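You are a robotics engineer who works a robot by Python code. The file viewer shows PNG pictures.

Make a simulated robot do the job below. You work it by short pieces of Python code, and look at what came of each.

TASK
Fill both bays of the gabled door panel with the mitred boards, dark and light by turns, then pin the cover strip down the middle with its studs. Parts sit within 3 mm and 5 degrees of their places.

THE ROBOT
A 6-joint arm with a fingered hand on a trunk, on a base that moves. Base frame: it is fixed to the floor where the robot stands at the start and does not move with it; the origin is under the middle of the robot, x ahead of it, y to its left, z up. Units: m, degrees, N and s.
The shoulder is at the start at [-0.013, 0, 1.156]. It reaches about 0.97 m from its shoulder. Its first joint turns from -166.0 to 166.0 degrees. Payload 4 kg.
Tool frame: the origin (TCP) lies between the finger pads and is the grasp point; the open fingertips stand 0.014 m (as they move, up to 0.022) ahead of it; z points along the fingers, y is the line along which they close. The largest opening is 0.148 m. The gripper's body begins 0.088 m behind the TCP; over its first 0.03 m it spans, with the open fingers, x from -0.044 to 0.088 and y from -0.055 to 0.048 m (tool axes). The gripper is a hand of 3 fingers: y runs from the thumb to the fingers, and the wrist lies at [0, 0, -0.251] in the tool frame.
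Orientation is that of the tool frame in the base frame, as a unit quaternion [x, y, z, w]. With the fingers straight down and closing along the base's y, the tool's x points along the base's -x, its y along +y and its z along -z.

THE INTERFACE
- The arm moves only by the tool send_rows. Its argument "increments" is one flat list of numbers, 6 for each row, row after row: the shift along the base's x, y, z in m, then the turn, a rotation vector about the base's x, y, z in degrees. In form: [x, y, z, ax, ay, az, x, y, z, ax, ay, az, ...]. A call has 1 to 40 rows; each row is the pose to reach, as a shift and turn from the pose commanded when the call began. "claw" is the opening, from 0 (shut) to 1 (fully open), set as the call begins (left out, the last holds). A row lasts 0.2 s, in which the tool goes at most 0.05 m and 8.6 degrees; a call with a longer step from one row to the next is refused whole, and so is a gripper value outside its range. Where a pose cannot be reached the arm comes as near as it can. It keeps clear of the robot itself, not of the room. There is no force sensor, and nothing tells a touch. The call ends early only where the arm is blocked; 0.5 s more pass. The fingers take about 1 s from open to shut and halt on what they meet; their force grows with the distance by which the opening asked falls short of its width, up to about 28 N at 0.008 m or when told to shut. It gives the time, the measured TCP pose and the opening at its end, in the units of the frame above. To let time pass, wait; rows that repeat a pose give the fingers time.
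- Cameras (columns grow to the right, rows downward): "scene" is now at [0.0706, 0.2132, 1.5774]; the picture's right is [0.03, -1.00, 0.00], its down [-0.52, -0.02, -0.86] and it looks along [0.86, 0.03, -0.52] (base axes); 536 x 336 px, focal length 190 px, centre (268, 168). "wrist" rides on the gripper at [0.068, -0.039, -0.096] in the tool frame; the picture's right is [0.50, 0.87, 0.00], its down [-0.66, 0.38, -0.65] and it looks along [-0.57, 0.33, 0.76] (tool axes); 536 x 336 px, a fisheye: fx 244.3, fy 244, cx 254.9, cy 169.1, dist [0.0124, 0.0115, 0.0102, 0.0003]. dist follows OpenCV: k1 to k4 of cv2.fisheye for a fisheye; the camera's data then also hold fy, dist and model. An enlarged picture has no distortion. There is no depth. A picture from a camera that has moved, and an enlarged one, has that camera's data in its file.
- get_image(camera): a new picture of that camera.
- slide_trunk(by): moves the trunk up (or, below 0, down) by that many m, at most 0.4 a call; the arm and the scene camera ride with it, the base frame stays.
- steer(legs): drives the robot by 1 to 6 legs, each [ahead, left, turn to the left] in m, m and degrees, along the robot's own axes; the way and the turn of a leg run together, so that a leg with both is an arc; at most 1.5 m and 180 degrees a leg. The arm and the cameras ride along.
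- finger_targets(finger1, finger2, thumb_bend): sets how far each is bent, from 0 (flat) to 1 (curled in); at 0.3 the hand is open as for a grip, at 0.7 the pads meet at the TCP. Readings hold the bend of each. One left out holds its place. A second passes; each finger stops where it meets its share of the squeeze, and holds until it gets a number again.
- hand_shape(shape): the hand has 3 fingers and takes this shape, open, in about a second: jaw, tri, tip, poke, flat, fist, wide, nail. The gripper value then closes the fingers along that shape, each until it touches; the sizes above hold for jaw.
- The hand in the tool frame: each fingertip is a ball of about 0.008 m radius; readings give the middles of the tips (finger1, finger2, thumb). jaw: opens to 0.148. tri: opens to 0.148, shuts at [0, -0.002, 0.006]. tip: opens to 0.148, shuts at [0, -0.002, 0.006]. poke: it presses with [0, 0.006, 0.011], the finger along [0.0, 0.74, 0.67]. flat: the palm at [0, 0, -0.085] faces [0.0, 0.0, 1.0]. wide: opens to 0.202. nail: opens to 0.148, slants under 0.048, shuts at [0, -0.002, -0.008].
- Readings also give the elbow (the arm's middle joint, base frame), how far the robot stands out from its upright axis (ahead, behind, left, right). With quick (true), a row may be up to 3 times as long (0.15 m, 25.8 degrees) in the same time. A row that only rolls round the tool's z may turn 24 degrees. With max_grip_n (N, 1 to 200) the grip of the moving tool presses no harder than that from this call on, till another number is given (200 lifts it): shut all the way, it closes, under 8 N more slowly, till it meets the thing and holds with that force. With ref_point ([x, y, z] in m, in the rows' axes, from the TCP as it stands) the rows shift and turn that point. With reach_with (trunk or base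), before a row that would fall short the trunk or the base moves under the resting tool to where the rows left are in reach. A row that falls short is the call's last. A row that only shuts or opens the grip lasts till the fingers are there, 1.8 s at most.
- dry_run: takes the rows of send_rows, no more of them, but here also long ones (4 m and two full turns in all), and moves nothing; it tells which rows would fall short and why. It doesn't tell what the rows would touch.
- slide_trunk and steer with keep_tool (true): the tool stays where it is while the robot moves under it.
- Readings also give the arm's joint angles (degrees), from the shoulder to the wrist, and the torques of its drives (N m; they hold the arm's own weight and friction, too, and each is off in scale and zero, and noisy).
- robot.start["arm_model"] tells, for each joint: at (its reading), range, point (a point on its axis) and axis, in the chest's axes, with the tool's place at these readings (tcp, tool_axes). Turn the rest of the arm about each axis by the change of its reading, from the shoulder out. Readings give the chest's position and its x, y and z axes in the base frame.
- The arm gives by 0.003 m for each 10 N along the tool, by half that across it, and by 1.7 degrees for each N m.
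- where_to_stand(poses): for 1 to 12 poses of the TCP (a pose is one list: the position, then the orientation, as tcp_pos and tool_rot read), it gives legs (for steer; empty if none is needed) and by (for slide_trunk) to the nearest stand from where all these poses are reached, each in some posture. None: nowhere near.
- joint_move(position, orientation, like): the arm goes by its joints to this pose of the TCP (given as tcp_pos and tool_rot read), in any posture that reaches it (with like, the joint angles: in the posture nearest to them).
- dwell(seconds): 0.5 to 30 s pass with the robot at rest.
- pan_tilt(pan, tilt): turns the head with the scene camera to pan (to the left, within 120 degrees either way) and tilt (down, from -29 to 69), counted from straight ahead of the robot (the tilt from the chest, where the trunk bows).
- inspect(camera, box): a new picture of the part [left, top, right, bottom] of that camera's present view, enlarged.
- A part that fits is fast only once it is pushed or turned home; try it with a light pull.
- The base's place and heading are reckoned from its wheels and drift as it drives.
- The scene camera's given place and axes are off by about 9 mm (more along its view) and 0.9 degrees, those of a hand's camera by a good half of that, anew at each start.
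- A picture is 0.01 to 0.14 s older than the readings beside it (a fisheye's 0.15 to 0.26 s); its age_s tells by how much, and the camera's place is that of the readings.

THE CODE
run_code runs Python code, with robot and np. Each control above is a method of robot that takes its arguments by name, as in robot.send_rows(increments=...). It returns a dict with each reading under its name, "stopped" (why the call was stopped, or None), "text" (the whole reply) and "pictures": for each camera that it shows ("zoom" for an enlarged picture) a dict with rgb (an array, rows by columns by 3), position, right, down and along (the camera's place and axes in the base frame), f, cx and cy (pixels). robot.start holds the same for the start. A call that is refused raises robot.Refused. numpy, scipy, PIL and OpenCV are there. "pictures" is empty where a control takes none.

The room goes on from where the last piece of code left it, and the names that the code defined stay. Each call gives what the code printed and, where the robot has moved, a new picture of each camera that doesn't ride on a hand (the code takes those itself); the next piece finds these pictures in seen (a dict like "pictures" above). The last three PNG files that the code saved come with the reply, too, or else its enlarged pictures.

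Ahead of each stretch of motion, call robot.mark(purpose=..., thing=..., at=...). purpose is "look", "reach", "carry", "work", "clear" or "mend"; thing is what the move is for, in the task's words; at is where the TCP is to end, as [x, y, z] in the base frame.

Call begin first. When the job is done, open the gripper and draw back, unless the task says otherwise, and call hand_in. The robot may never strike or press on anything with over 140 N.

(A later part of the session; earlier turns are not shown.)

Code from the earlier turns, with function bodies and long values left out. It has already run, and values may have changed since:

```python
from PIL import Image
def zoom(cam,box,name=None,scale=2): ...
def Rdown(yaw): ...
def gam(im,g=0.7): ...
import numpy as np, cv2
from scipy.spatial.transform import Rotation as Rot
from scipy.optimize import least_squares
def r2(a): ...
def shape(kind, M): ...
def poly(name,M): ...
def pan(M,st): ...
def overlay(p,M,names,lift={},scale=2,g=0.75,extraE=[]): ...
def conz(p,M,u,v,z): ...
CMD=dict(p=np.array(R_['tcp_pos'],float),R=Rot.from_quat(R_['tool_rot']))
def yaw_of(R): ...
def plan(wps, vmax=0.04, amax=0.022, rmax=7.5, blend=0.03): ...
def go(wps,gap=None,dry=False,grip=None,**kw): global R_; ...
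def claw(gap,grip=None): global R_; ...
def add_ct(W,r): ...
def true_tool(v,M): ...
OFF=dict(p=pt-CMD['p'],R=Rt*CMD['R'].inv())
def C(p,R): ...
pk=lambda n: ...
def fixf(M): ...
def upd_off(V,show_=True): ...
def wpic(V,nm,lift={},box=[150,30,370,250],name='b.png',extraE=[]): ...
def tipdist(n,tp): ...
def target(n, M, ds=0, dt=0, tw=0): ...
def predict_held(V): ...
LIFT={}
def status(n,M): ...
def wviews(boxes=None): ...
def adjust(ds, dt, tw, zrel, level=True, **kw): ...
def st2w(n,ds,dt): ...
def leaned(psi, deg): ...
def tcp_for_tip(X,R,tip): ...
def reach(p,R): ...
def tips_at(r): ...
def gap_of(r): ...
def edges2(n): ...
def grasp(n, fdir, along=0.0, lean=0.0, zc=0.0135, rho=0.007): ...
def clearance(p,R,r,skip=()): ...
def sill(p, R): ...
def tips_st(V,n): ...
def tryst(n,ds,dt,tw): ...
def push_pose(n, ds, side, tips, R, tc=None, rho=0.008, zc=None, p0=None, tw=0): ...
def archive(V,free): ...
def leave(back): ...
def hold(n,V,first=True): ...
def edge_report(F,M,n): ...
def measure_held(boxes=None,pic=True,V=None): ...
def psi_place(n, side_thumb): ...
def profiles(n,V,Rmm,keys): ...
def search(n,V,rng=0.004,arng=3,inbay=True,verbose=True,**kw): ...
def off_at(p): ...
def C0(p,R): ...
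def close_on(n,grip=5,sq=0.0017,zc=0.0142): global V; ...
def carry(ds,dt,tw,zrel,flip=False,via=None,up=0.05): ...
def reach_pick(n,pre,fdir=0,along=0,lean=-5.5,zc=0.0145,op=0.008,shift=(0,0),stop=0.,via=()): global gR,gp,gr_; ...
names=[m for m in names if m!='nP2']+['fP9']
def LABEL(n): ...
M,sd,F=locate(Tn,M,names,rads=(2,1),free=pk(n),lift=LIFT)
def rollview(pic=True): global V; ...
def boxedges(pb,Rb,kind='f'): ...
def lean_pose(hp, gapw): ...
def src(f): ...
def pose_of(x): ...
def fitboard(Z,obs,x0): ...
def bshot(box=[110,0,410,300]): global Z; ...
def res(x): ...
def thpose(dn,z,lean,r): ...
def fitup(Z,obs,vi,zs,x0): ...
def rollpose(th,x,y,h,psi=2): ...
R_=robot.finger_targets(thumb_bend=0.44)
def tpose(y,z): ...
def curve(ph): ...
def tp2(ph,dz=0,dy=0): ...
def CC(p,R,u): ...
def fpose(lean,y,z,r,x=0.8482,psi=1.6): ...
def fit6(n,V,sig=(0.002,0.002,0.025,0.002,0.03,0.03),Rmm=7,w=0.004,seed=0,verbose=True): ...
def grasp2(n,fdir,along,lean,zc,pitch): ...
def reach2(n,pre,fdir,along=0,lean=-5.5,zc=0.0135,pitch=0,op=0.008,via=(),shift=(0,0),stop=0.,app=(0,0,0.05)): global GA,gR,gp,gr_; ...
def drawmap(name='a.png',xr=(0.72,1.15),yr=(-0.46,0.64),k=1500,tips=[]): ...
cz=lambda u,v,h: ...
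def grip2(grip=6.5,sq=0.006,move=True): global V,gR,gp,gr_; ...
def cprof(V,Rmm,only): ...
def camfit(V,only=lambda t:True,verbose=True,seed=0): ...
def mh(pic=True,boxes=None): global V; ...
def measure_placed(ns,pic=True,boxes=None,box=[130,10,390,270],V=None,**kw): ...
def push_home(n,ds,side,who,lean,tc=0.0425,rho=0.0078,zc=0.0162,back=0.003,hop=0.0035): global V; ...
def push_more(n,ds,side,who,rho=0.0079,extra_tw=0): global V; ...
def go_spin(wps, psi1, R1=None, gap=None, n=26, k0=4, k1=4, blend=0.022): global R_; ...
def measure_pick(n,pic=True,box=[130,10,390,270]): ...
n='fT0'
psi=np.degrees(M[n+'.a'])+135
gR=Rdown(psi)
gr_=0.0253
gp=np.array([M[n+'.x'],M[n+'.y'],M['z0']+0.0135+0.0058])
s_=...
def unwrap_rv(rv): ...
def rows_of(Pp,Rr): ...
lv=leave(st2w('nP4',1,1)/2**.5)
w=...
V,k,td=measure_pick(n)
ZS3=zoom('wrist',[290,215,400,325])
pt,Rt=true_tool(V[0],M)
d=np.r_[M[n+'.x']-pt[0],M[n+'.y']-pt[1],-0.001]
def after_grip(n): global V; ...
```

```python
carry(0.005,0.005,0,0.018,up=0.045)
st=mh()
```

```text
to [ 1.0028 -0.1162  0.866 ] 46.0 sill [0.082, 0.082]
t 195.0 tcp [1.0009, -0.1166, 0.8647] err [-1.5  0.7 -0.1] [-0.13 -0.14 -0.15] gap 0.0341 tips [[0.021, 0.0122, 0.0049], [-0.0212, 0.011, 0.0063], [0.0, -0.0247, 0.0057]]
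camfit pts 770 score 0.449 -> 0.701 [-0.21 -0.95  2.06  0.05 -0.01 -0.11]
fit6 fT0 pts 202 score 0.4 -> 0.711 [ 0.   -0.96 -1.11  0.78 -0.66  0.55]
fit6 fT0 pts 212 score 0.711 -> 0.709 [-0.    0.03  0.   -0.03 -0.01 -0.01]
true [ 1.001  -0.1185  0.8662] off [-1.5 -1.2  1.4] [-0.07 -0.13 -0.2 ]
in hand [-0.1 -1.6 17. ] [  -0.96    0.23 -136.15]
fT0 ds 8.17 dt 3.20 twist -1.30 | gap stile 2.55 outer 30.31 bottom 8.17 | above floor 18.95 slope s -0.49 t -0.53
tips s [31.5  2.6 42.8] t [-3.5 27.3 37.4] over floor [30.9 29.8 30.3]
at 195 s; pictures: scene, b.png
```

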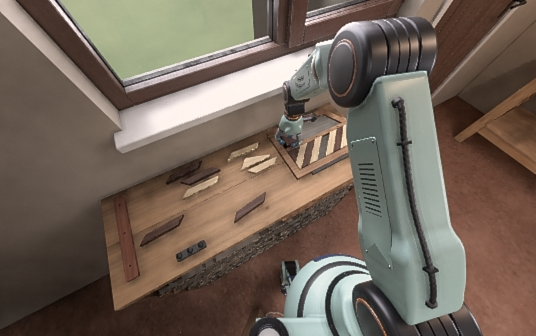

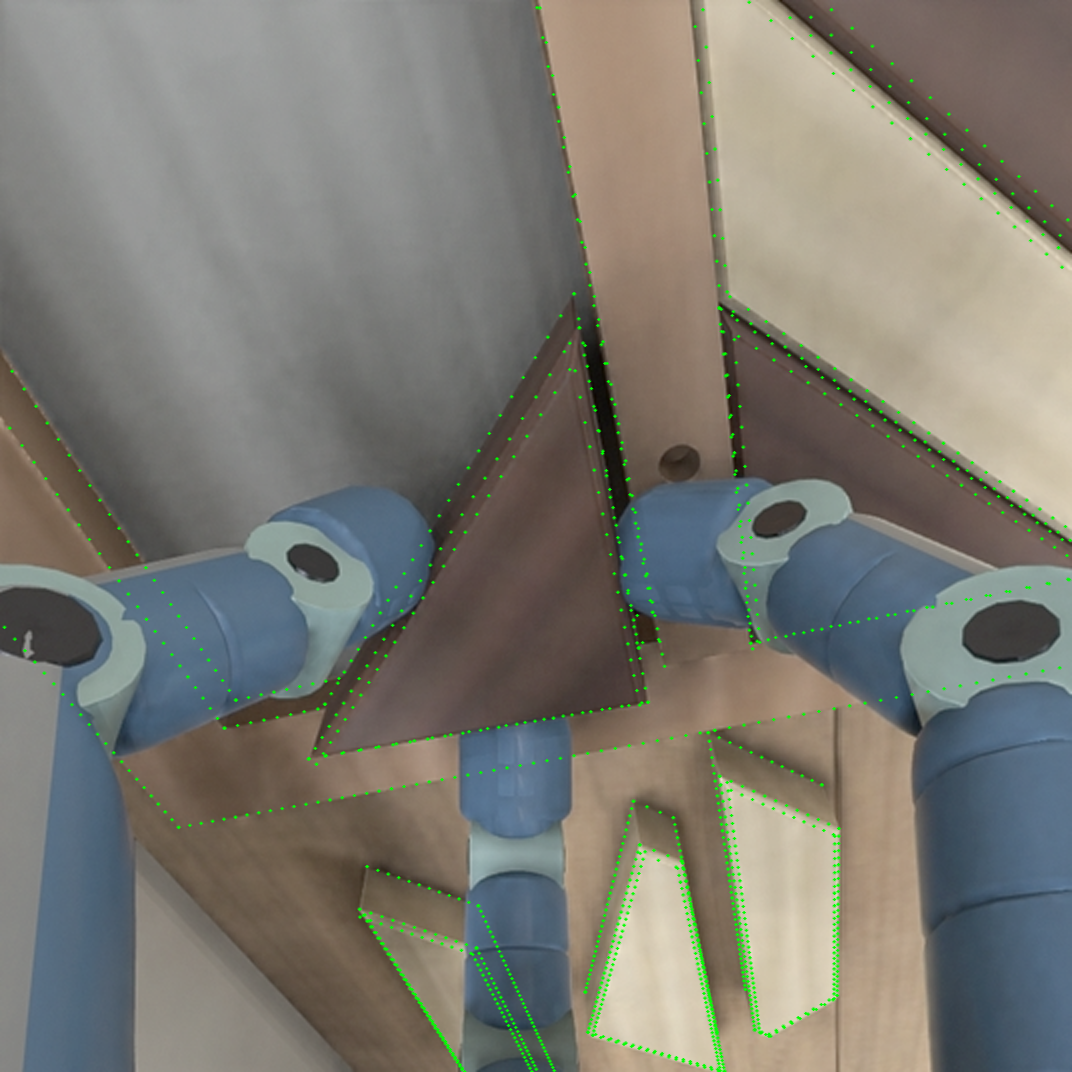

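```python
adjust(0.0055,0.0040,0,0.0160,level=False)
claw(gap_of(0.036))
V=measure_placed([n],rng=0.005,arng=6);tips_st(V,n)
```

```text
move [ 0.72  2.64 -2.95] [ 0.02 -0.01  1.3 ]
t 195.8 tcp [1.0021, -0.1133, 0.8632] err [-1.1  1.3  1.4] [-0.2  -0.02  0.04] gap 0.0346 tips [[0.0214, 0.0123, 0.0051], [-0.0212, 0.011, 0.0063], [0.0, -0.0247, 0.0057]]
t 196.9 tcp [1.0021, -0.1133, 0.8634] err [-1.1  1.3  1.6] [-0.2  -0.02  0.04] gap 0.0578 tips [[0.0319, 0.0179, 0.0051], [-0.0309, 0.0175, 0.0059], [0.0007, -0.0354, 0.0066]]
camfit pts 859 score 0.413 -> 0.679 [ 0.2  -2.58 -0.13 -0.04  0.02 -0.12]
search fT0 score 0.55 bg 0.16 [5.  1.9 2.1]
fT0 ds 6.27 dt 8.04 twist 0.80 | gap stile 8.11 outer 26.13 bottom 6.08 | above floor -0.00 slope s 0.00 t 0.00
true [ 1.002  -0.1164  0.8635] off [-1.2 -1.8  1.7] [-0.2  -0.06 -0.08]
tips s [ 34.  -11.1  48.3] t [-13.9  29.8  46.2] over floor [28.  27.5 26.8]
at 197 s; pictures: scene, b.png
```

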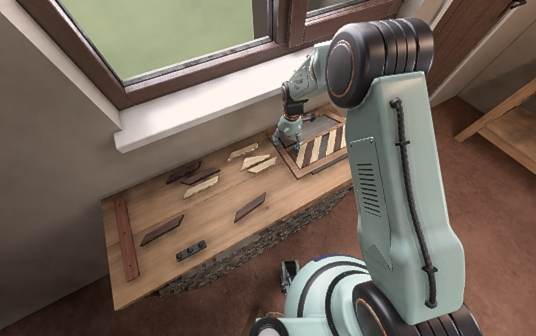

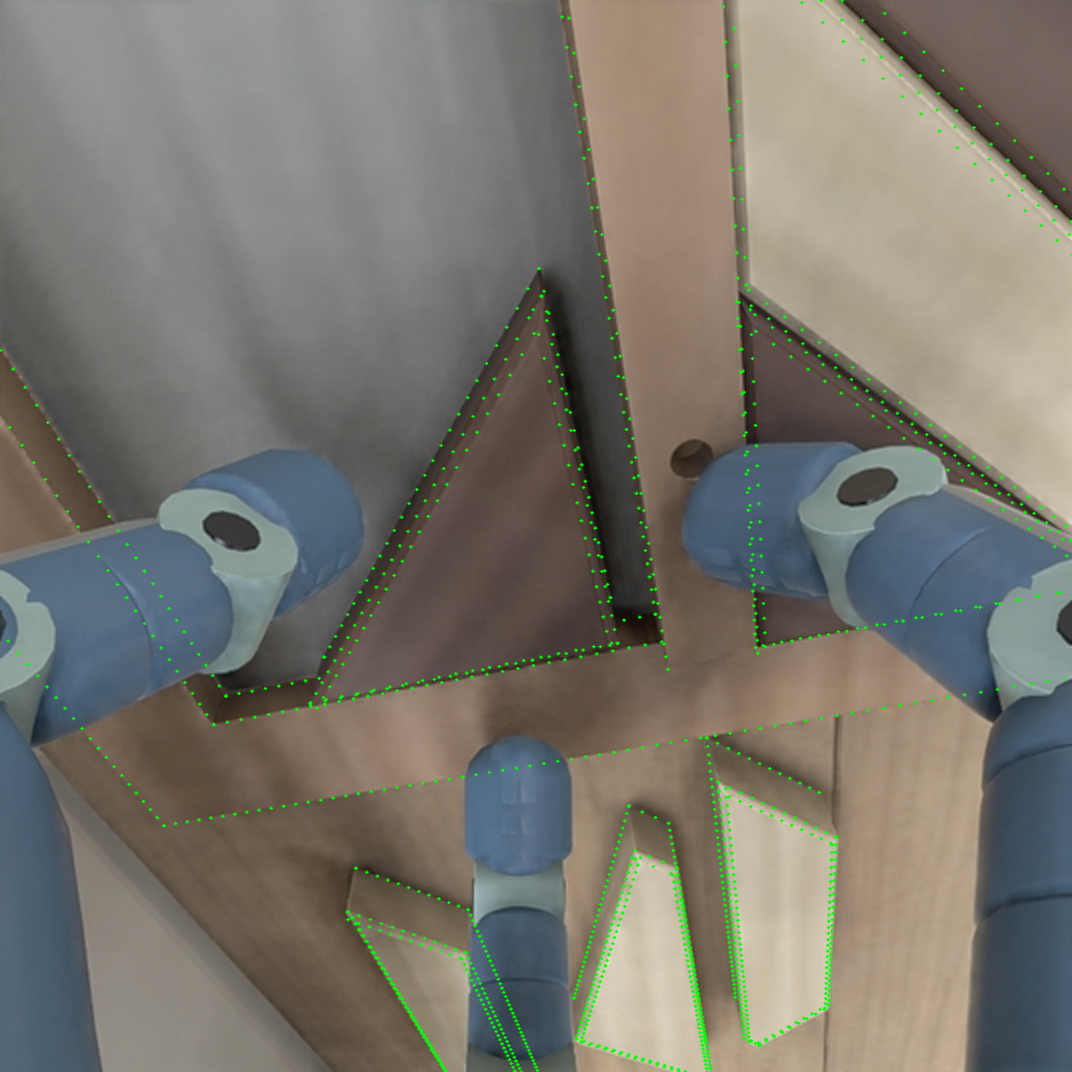

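```python
pt,Rt=true_tool(V[0],M);ft=np.array(R_['fingertips']);Rp=leaned(psi_place(n,1),11.5)
def stz(n,s,t,z): return np.r_[pan(M,[s,(t+M['a'])*(1 if n[0]=='f' else -1)])[0],M['z0']+M['fl']+z]
h=M['c0']/2
ps=stz(n,h+0.0067+0.0105*0.707,h+0.0083+0.0105*0.707,0.0172)-Rp.apply(ft[2]);pe=stz(n,h+0.0068*0.707,h+0.0068*0.707,0.0170)-Rp.apply(ft[2])
print(sill(ps,Rp),sill(pe,Rp),(((pe+Rp.apply(ft))[:,2]-M['z0']-M['fl'])*1e3).round(1));assert min(sill(ps,Rp))>=0.045
robot.mark(purpose="work",thing=LABEL(n)+', slid home',at=list(map(float,pe)))
from scipy.spatial.transform import Slerp
go([C((pt+ps)/2+[0,0,0.002],Slerp([0,1],Rot.concatenate([Rt,Rp]))(0.5)),C(ps,Rp),C(pe,Rp)],vmax=0.005,amax=0.003,blend=0.003,rmax=5)
c,a=target(n,M);M[n+'.x'],M[n+'.y']=c;M[n+'.a']=a
V=measure_placed([n],rng=0.003,arng=4);tips_st(V,n)
```

```text
[0.052, 0.048] [0.063, 0.059] [29.1 28.2 17. ]
t 198.8 tcp [0.9934, -0.102, 0.8602] err [-0.6  0.6  1.2] [-0.11 -0.04 -0.07] gap 0.0583 tips [[0.0318, 0.0183, 0.0055], [-0.0311, 0.0174, 0.0062], [-0.0005, -0.0369, 0.0053]]
camfit pts 756 score 0.4 -> 0.661 [-1.15 -0.42 -0.73  0.02 -0.08 -0.07]
search fT0 score 0.66 bg 0.16 [1.8 0.6 0. ]
fT0 ds -0.67 dt 1.51 twist 0.00 | gap stile 1.83 outer 32.40 bottom -0.27 | above floor -0.00 slope s 0.00 t 0.00
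true [ 0.9932 -0.1037  0.8602] off [-0.8 -1.1  1.2] [-0.05 -0.21  0.06]
tips s [ 19.5 -24.6  34.8] t [-23.5  21.4  37.7] over floor [28.2 27.5 17.5]
at 199 s; pictures: scene, b.png
```

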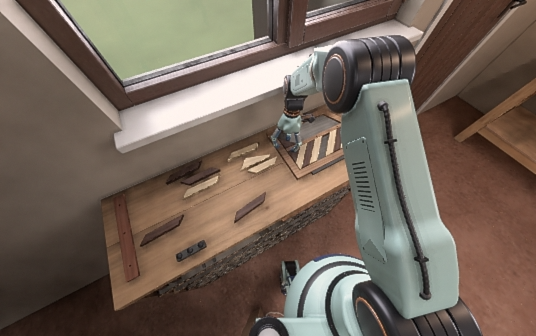

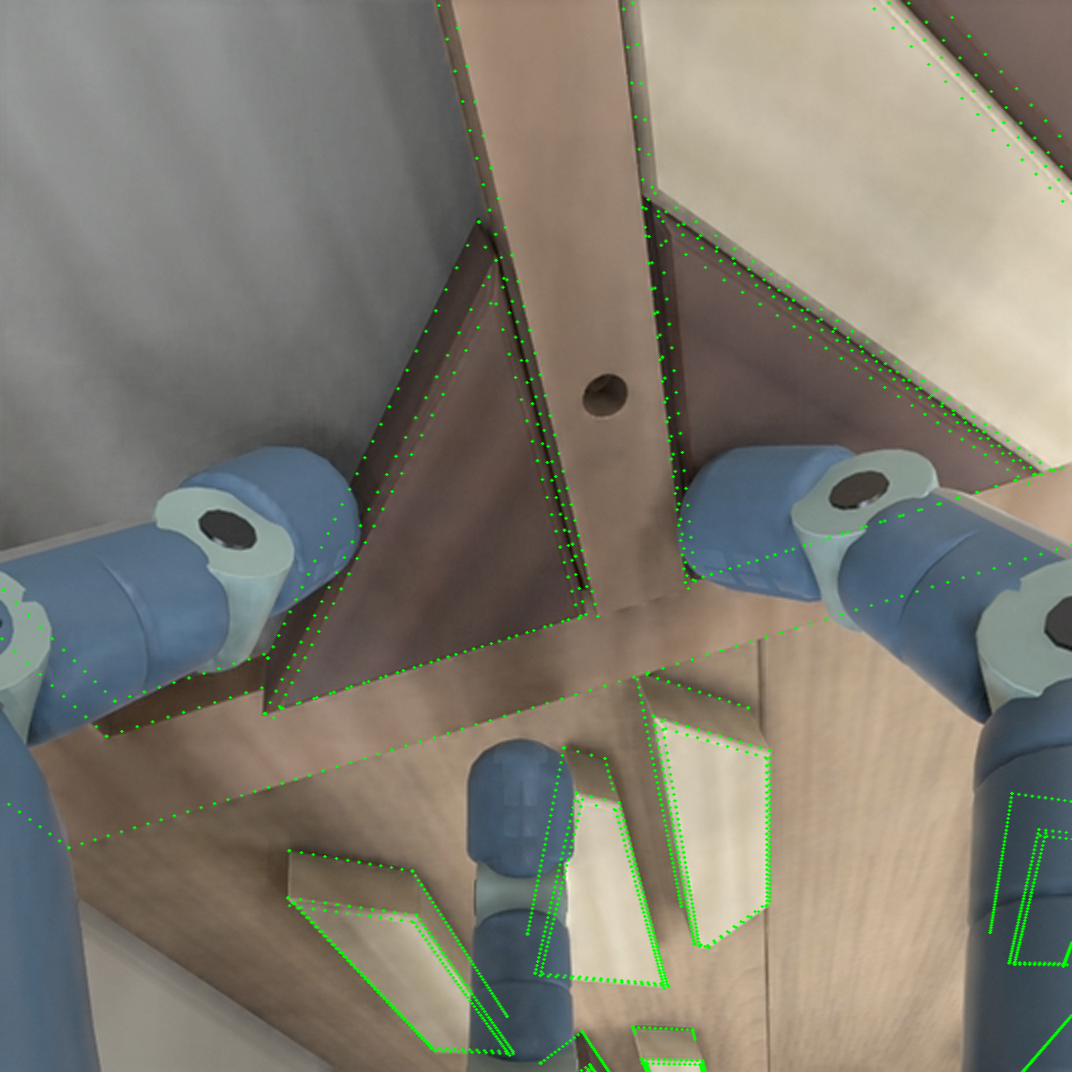

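```python
pt,Rt=true_tool(V[0],M);ft=np.array(R_['fingertips'])
go([C(pt+st2w(n,-0.0002,-0.0021),Rt)],vmax=0.003,amax=0.004)
V=measure_placed([n],rng=0.003,arng=3,pic=False)
pt,Rt=true_tool(V[0],M);Rp=leaned(48,14.5);tp=lambda x,y,z:C(np.array([x,y,M['z0']+z])-Rp.apply(ft[2]),Rp)
print(sill(tp(0.984,-0.035,0.0145)[0],Rp),((tp(0.984,-0.035,0.0145)[0]+OFF['p']+Rp.apply(ft)-[0,0,M['z0']])*1e3).round(1))
robot.mark(purpose="work",thing='light trapezoid board for the far bay, swung clear of its neighbour for the grip',at=list(map(float,tp(0.949,-0.031,0.0145)[0])))
th=pt+Rt.apply(ft[2])
go([C(pt+st2w(n,0.001,0.001)+[0,0,0.004],Rt),tp(th[0]-0.004,th[1]+0.002,0.048),tp(0.985,-0.040,0.046),tp(0.984,-0.035,0.0145)],vmax=0.03,amax=0.012,blend=0.012)
V,k,td=measure_pick('fZ0')
```

```text
t 199.7 tcp [0.9929, -0.1029, 0.8609] err [ 1.  -0.5  1.9] [-0.11 -0.04 -0.07] gap 0.0573 tips [[0.0314, 0.0185, 0.0061], [-0.0311, 0.0174, 0.0062], [-0.0005, -0.0369, 0.0053]]
camfit pts 747 score 0.43 -> 0.666 [-0.3  -0.38  1.53 -0.04 -0.01 -0.09]
search fT0 score 0.68 bg 0.16 [-1.2  0.  -0.3]
fT0 ds -0.80 dt 0.11 twist 0.00 | gap stile 0.44 outer 33.80 bottom -0.40 | above floor -0.00 slope s 0.00 t 0.00
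true [ 0.9918 -0.1038  0.8605] off [-0.1 -1.4  1.4] [-0.14 -0.08 -0.06]
[0.085, 0.08] [[922.6 -23.2  28.1]
 [965.2  23.1  27.2]
 [984.  -35.   14.5]]
t 201.8 tcp [0.9586, -0.0095, 0.8479] err [0.4 1.4 0.1] [-0.05 -0.07 -0.1 ] gap 0.0568 tips [[0.0314, 0.0185, 0.0061], [-0.0311, 0.0174, 0.0062], [-0.0007, -0.0362, 0.0061]]
camfit pts 236 score 0.405 -> 0.726 [-0.36 -0.52 -0.15 -0.   -0.11  0.03]
search fZ0 score 0.66 bg 0.16 [0.  0.3 0. ]
fZ0 moved [ 0.    0.31 -0.08]
true [ 0.9583 -0.0102  0.8488] off [0.1 0.7 1. ] [ 0.07 -0.02 -0.15]
tip heights [27.2 26.9 13.4] to side [21.3 -5.3 12.2]
at 202 s; pictures: scene, b.png
```

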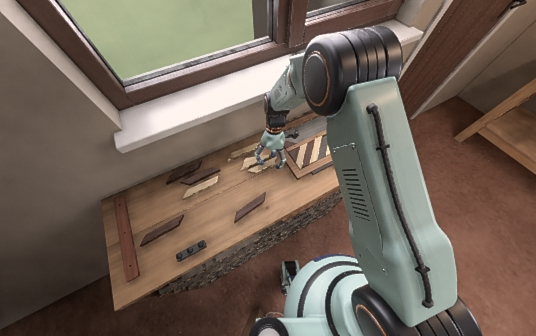

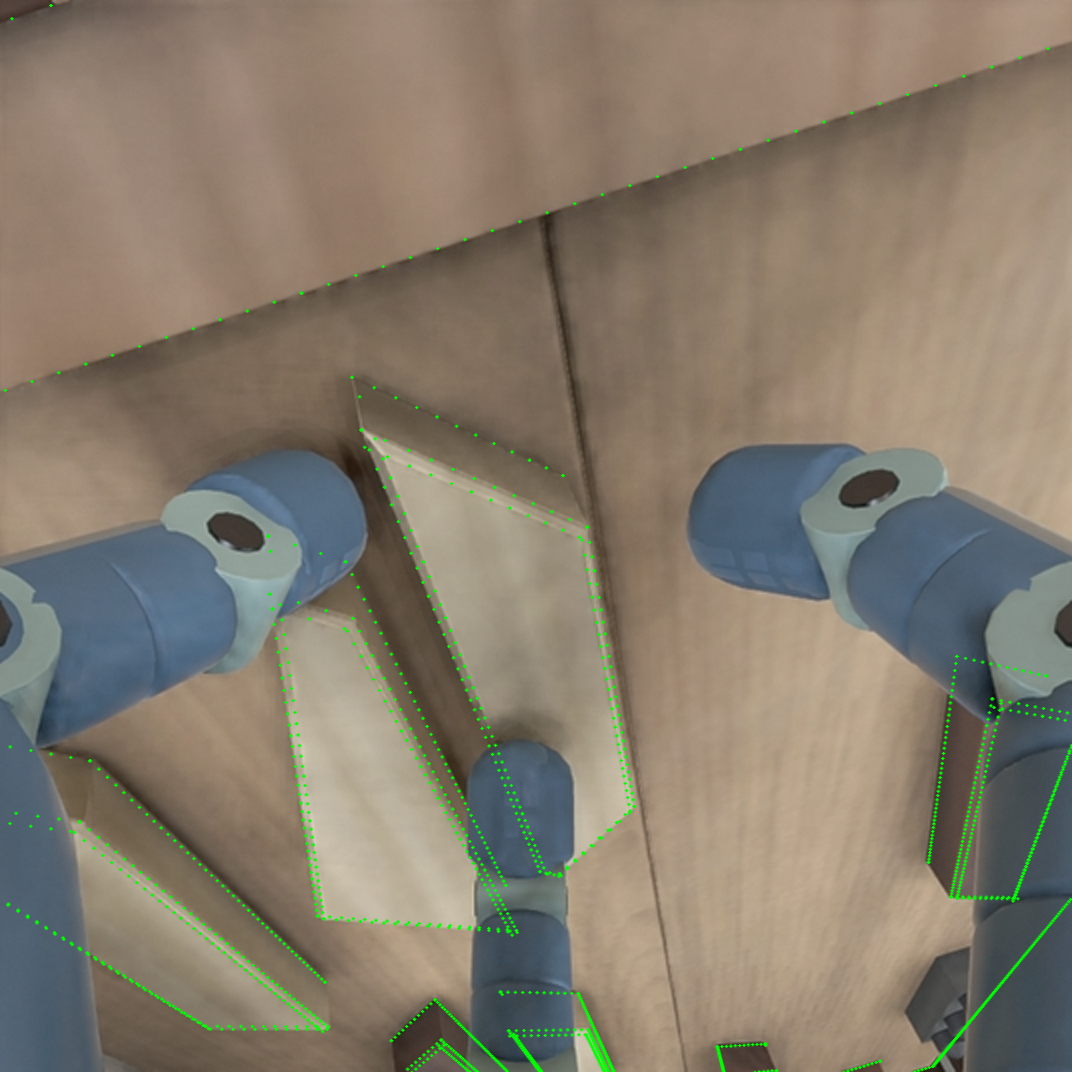

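```python
n='fZ0'
go([tp(0.972,-0.035,0.0148),tp(0.946,-0.0305,0.0148)],vmax=0.008,amax=0.004,blend=0.005)
V=wviews();add_ct(V[0],R_);camfit(V,lambda t:not t.startswith(n));upd_off(V)
Z=wpic(V,names,LIFT,box=[130,30,400,300])
```

```text
t 203.5 tcp [0.9199, -0.008, 0.85] err [-0.1  0.6  1.5] [ 0.16 -0.01 -0.2 ] gap 0.0568 tips [[0.0314, 0.0185, 0.0061], [-0.0311, 0.0174, 0.0062], [-0.0007, -0.0362, 0.0061]]
camfit pts 217 score 0.212 -> 0.654 [ 1.72 -1.32 -0.13 -0.13  0.05  0.02]
true [ 0.9212 -0.0093  0.8497] off [ 1.2 -0.7  1.2] [ 0.27  0.04 -0.21]
at 204 s; pictures: scene, b.png
```

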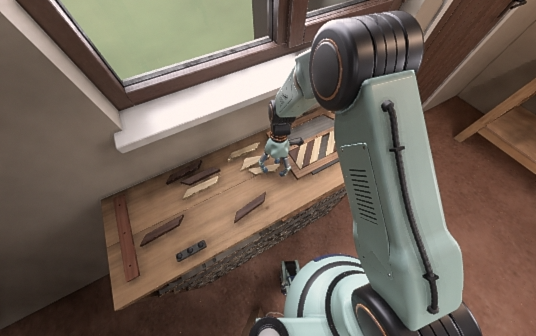

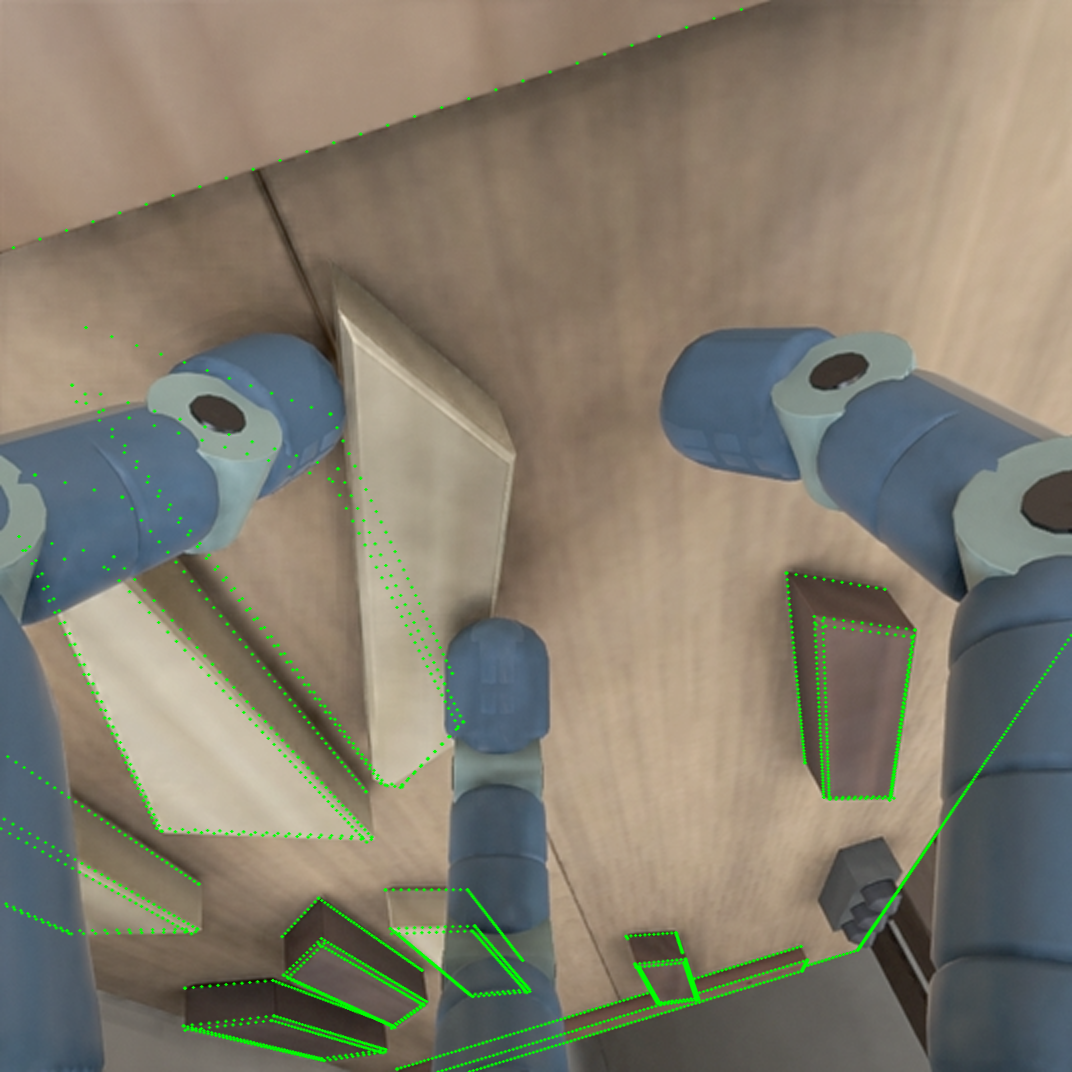

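```python
Pn=np.array([conz(Z,M,u/2,v/2,M['z0']+0.0156)[:2] for u,v in((514,455),(340,308),(373,777))]);Vz=shape('Z',M)[:3]
s=least_squares(lambda x:(Vz@r2(x[2]).T+x[:2]-Pn).ravel()*1e3,[0.94,0.03,-1.0]);print(s.x,s.fun.round(1));M.update(zip(pk(n),s.x));search(n,V,rng=0.003,arng=2,inbay=False)
Image.fromarray(overlay(Z,M,names,LIFT)).save('a.png')
GA=(n,165,0,4.5,0.0134,0);gp,gR,gr_,psi=grasp2(*GA);print(gp,psi,clearance(gp,gR,gr_+0.006))
pt,Rt=true_tool(V[0],M);th=pt+Rt.apply(ft[2]);th1=gp+gR.apply(tips_at(gr_+0.006)[2])
Rm=leaned(psi-2,13.5)
robot.mark(purpose="reach",thing=LABEL(n),at=list(map(float,gp)))
w=[C(pt+[0.004,0.002,0.003],Rt),C(th1+[0,-0.002,0.005]-Rm.apply(tips_at(gr_+0.006)[2]),Rm),C(gp,gR)]
for p,R in w:print(clearance(p+OFF['p'],R,gr_+0.006))
go(w[:2],vmax=0.016,amax=0.008,blend=0.004)
go(w[2:],gap=gap_of(gr_+0.006),vmax=0.008,amax=0.006,rmax=5)
V,k,td=measure_pick(n)
```

```text
[ 0.94103231  0.02709325 -1.06338812] [-0.3 -0.6  0.1  0.3  0.2  0.3]
search fZ0 score 0.58 bg 0.17 [0.  0.9 0. ]
[0.93483557 0.0290106  0.84005141] 74.14734893517601 ([('fZ0', [10.0, 10.0, 13.0]), ('fQ0', [73.4, 57.0, 17.1])], array([15.3, 15.3, 11.3]))
([('fZ0', [24.1, 4.7, 8.5])], array([31. , 30.9, 18.4]))
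([('fZ0', [9.1, 7.3, 13.5]), ('fQ0', [72.6, 54.4, 17.0])], array([28.1, 27.9, 16.4]))
([('fZ0', [9.9, 10.1, 13.0]), ('fQ0', [73.3, 57.1, 17.0])], array([15.3, 15.1, 11.4]))
t 205.1 tcp [0.936, 0.028, 0.85] err [ 0.4 -0.3  1.1] [ 0.01  0.23 -0.02] gap 0.0568 tips [[0.0314, 0.0185, 0.0061], [-0.0311, 0.0174, 0.0062], [-0.0007, -0.0362, 0.0061]]
t 206.2 tcp [0.9338, 0.0305, 0.8403] err [0.2 0.8 1.4] [0.07 0.07 0.19] gap 0.0516 tips [[0.0291, 0.0172, 0.0062], [-0.0292, 0.017, 0.0061], [0.0009, -0.0337, 0.0062]]
camfit pts 325 score 0.262 -> 0.605 [ 0.45 -2.23  1.37  0.04 -0.04 -0.14]
search fZ0 score 0.61 bg 0.16 [-0.9 -0.9  0. ]
fZ0 moved [-0.82 -0.42  0.15]
true [0.9349 0.0283 0.8408] off [ 1.3 -1.4  2. ] [0.19 0.06 0.04]
tip heights [15.7 15.7 11.7] to side [ 9.4  9.3 14.1]
at 206 s; pictures: scene, a.png, b.png
```

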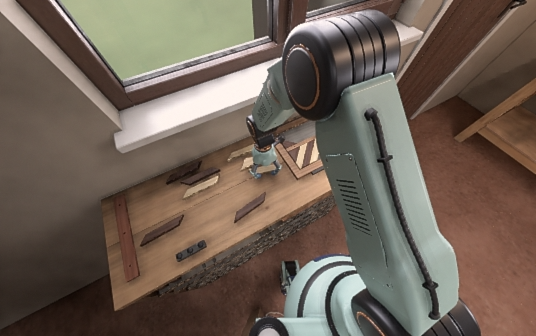

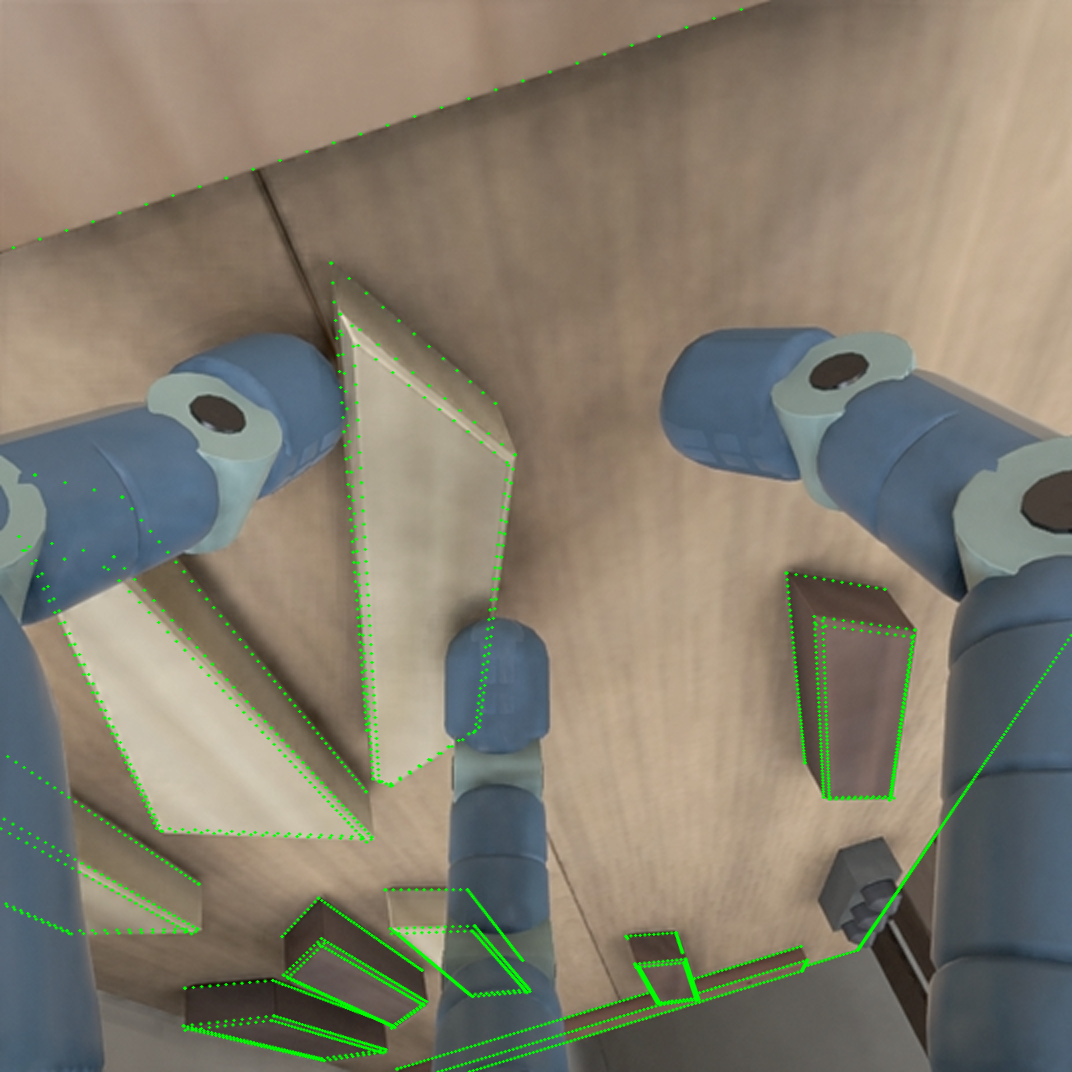

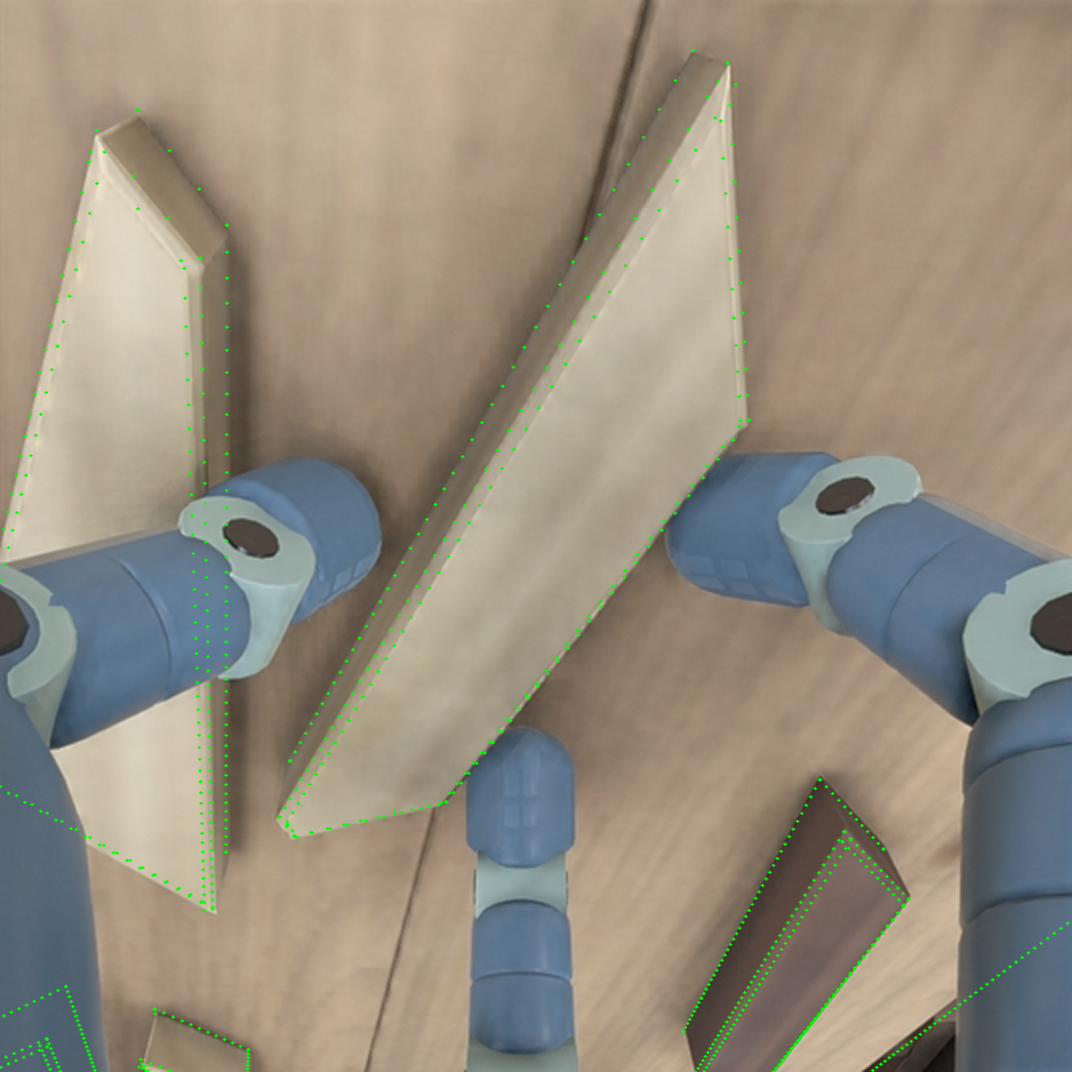

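```python
def grip2(grip=6.5,sq=0.006,move=True):
    global gp,gR,gr_,V
    n=GA[0];gp,gR,gr_,psi=grasp2(*GA);pt,Rt=true_tool(V[0],M);d=gp-pt;tp=pt+Rt.apply(R_['fingertips']);d[2]=M['z0']+GA[4]-(tp[:2,2].mean()+tp[2,2])/2
    ax=Rt.apply([1,0,0]);d-=ax*(ax@d);print('centre by',(d*1e3).round(1));g_=gap_of(gr_-sq)
    if move and (abs(d[2])>0.0015 or np.linalg.norm(d[:2])>0.003): go([(CMD['p']+d,CMD['R'])],gap=g_,grip=grip,vmax=0.006,amax=0.012)
    claw(g_,grip=grip);after_grip(n)
def off2(p,R):
    # generic offset plus the part that turns with the hand
    return off_at(p)+np.array([0,-0.0012,0.0004])+Rot.from_euler('z',yaw_of(R)+45,degrees=True).apply([-0.0003,0.0011,0])
def C0(p,R): return (np.array(p)-off2(p,R),R)
grip2()
carry(0.009,0.0005,4,0.0215,up=0.04)
st=mh()
```

```text
centre by [-0.9  0.3 -0.3]
t 207.3 tcp [0.934, 0.0305, 0.8403] err [0.4 0.8 1.4] [0.07 0.07 0.19] gap 0.0369 tips [[0.0173, 0.0126, 0.0037], [-0.0172, 0.0123, 0.0038], [-0.0002, -0.0264, 0.0046]]
camfit pts 317 score 0.301 -> 0.633 [ 0.37 -1.53  0.72 -0.17 -0.09  0.02]
fit6 fZ0 pts 260 score 0.312 -> 0.472 [ 0.87  0.68  0.78  0.57 -0.14 -0.14]
fit6 fZ0 pts 265 score 0.479 -> 0.479 [ 0.    0.01 -0.01 -0.    0.02  0.01]
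true [0.9349 0.0286 0.8398] off [ 1.3 -1.1  0.9] [-0.03  0.04  0.19]
tip heights [16.8 16.5 12.8] to side [5.6 5.  6.1] z 0.6
in hand [-1.2 -7.7 18.4] [   3.14   -3.   -134.56]
to [ 1.0176 -0.1398  0.8706] 49.5 sill [0.056, 0.054]
t 209.6 tcp [1.0194, -0.1388, 0.8696] err [1.  0.4 0.6] [ 0.16 -0.04 -0.15] gap 0.0363 tips [[0.0186, 0.0117, 0.0043], [-0.0188, 0.0112, 0.0037], [0.0, -0.0265, 0.0073]]
camfit pts 689 score 0.488 -> 0.613 [-0.51 -0.51  1.69 -0.02  0.18 -0.12]
fit6 fZ0 pts 279 score 0.445 -> 0.653 [-0.05 -0.91 -0.75  1.14 -2.76  2.38]
fit6 fZ0 pts 282 score 0.65 -> 0.649 [-0.01  0.   -0.   -0.04  0.01  0.01]
true [ 1.0182 -0.1412  0.8712] off [-0.2 -1.9  2.2] [ 0.1   0.19 -0.11]
in hand [-0.5 -8.1 17.2] [   0.6    -0.38 -135.22]
fZ0 ds 11.28 dt 1.02 twist 3.14 | gap stile 2.58 outer 1.27 bottom 8.81 | above floor 23.18 slope s -2.53 t -2.90 | to fT0 (in,out) [12.76  7.92]
tips s [54.3 26.7 65.5] t [15.5 40.8 56.2] over floor [37.7 38.1 31.6]
at 210 s; pictures: scene, b.png
```

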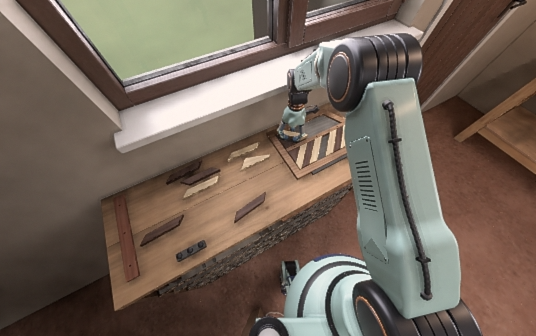

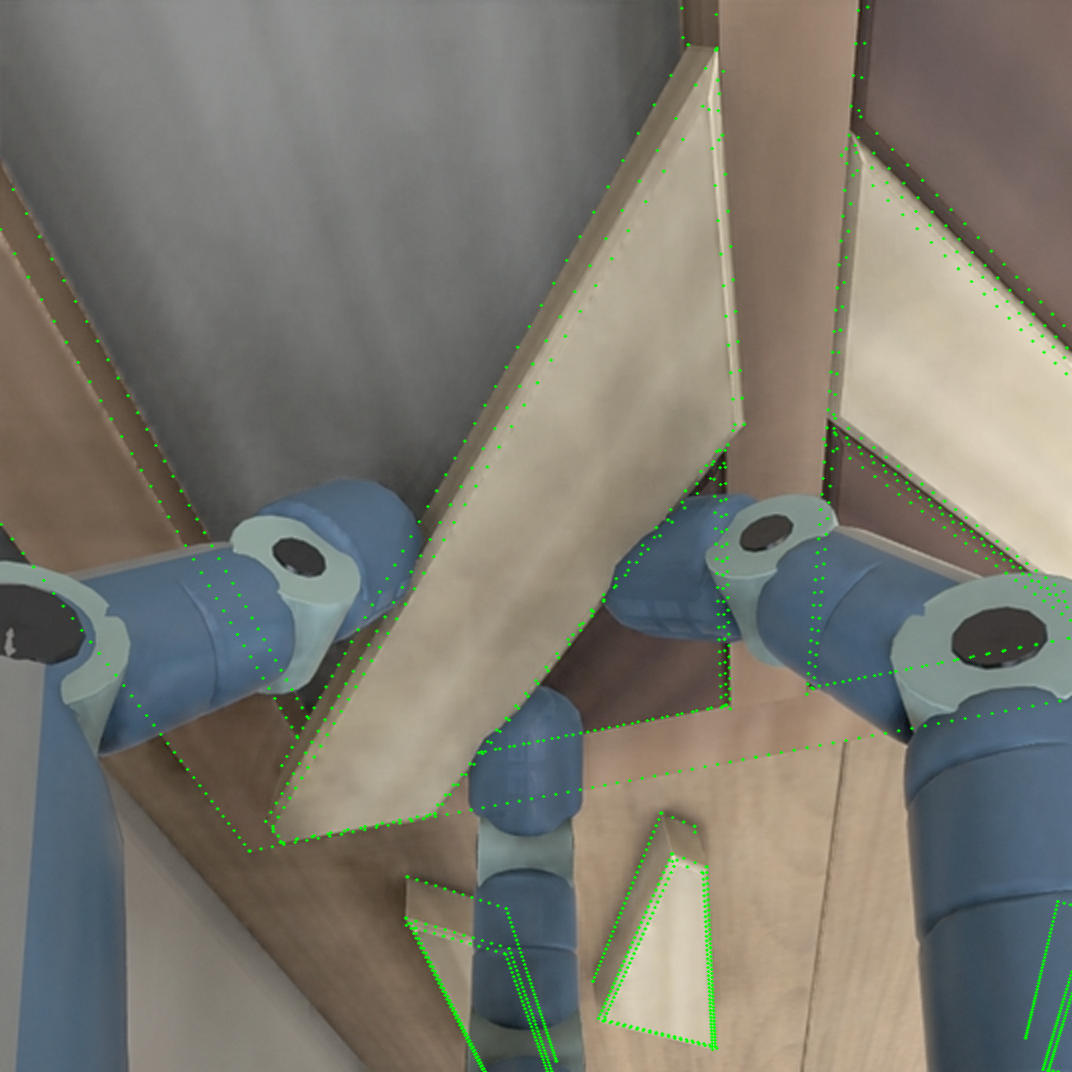

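```python
adjust(0.0095,0.0004,3.6,0.0143,level=False)
st=mh(pic=False)
assert min((lambda t:(t.min(),M['W']-t.max()))(((poly(n,M)-[M['px'],M['py']])@r2(M['pa']))[:,1]-M['a']))>0.0007
claw(gap_of(0.036))
V=measure_placed([n],rng=0.005,arng=4);tips_st(V,n)
```

```text
move [-0.69  1.72 -8.88] [ 0.02 -0.02  0.46]
t 210.6 tcp [1.017, -0.1382, 0.8612] err [-0.7 -0.7  1.1] [ 0.15 -0.03  0.01] gap 0.0363 tips [[0.0186, 0.0117, 0.0043], [-0.0188, 0.0112, 0.0037], [0.0, -0.0265, 0.0073]]
camfit pts 625 score 0.369 -> 0.64 [-0.76 -1.55  1.91 -0.07 -0.01 -0.14]
fit6 fZ0 pts 282 score 0.781 -> 0.781 [0. 0. 0. 0. 0. 0.]
fit6 fZ0 pts 282 score 0.781 -> 0.781 [0. 0. 0. 0. 0. 0.]
true [ 1.017  -0.1394  0.863 ] off [-0.7 -1.9  2.9] [-0.02  0.01 -0.1 ]
in hand [-0.5 -8.1 17.2] [   0.6    -0.38 -135.22]
fZ0 ds 9.48 dt -0.06 twist 3.61 | gap stile 1.71 outer 2.65 bottom 6.59 | above floor 15.01 slope s -2.41 t -2.72 | to fT0 (in,out) [11.1   5.53]
tips s [52.7 24.9 63.6] t [14.4 39.4 55.2] over floor [29.4 29.9 23.5]
t 211.9 tcp [1.0172, -0.1382, 0.8614] err [-0.5 -0.7  1.3] [-0.1  -0.03  0.12] gap 0.0569 tips [[0.0308, 0.0183, 0.0058], [-0.0309, 0.017, 0.0061], [-0.0002, -0.0355, 0.0062]]
camfit pts 674 score 0.431 -> 0.644 [-0.76 -1.71  1.09 -0.05 -0.   -0.14]
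search fZ0 score 0.6 bg 0.16 [ 0.   0.6 -1.5]
fZ0 ds 8.76 dt 0.06 twist 2.07 | gap stile 1.19 outer 1.54 bottom 7.24 | above floor -0.00 slope s 0.00 t 0.00 | to fT0 (in,out) [9.46 6.27]
true [ 1.0172 -0.1396  0.8625] off [-0.5 -2.   2.4] [-0.01 -0.03 -0.1 ]
tips s [57.6 12.  69.6] t [ 1.5 43.1 62.3] over floor [27.9 27.4 23.4]
at 212 s; pictures: scene, b.png
```

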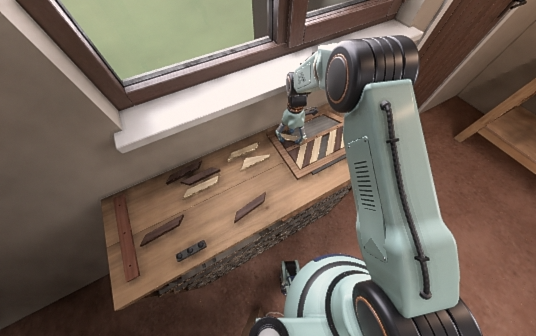

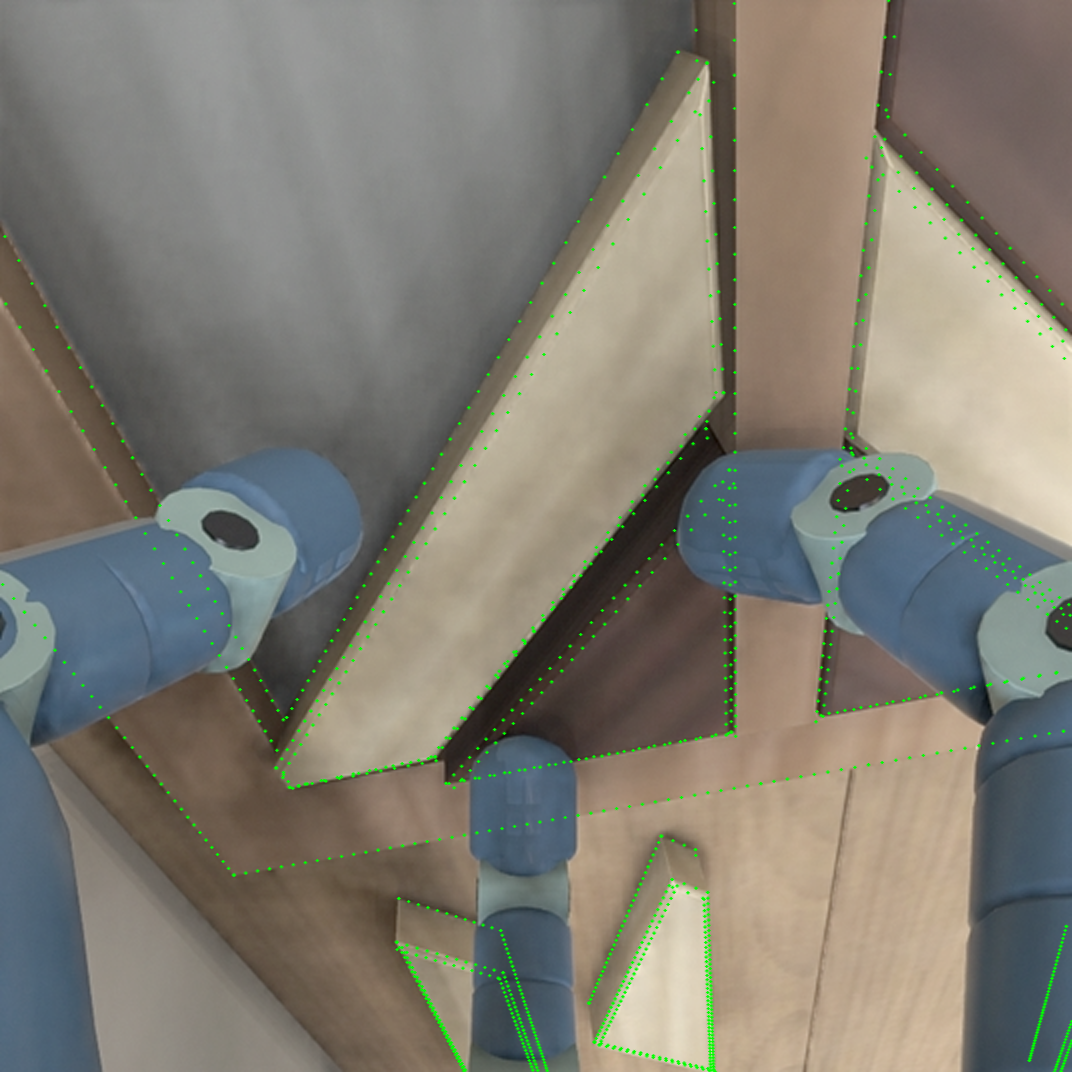

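```python
push_home(n,-0.0010,+1,'thumb',12.5,tc=0.031,rho=0.0072,zc=0.0168)
```

```text
fZ0 ds 8.76 dt 0.06 twist 2.07 | gap stile 1.19 outer 1.54 bottom 7.24 | above floor -0.00 slope s 0.00 t 0.00 | to fT0 (in,out) [9.46 6.27]
end tips over floor [28.8 28.3 16.8] sill [0.065, 0.06] [0.065, 0.061]
t 215.0 tcp [0.9899, -0.1467, 0.8597] err [0.5 1.  1.3] [-0.03 -0.02  0.23] gap 0.0571 tips [[0.0321, 0.0181, 0.0054], [-0.0299, 0.0173, 0.0049], [0.0001, -0.0369, 0.0063]]
camfit pts 738 score 0.458 -> 0.713 [ 0.18 -0.93 -0.7  -0.02  0.01 -0.14]
search fZ0 score 0.74 bg 0.17 [ 0.  -1.2  0. ]
fZ0 ds 0.40 dt -0.12 twist 0.30 | gap stile 0.31 outer 0.63 bottom 0.52 | above floor -0.00 slope s 0.00 t 0.00 | to fT0 (in,out) [2.05 1.59]
true [ 0.989  -0.1502  0.8601] off [-0.4 -2.5  1.7] [-0.02  0.04  0.16]
tips s [66.4 23.  81.3] t [-28.5  15.8  32. ] over floor [28.6 28.8 15.7]
tips to side [28.8 17.5  7.9]
at 215 s; pictures: scene, b.png
```

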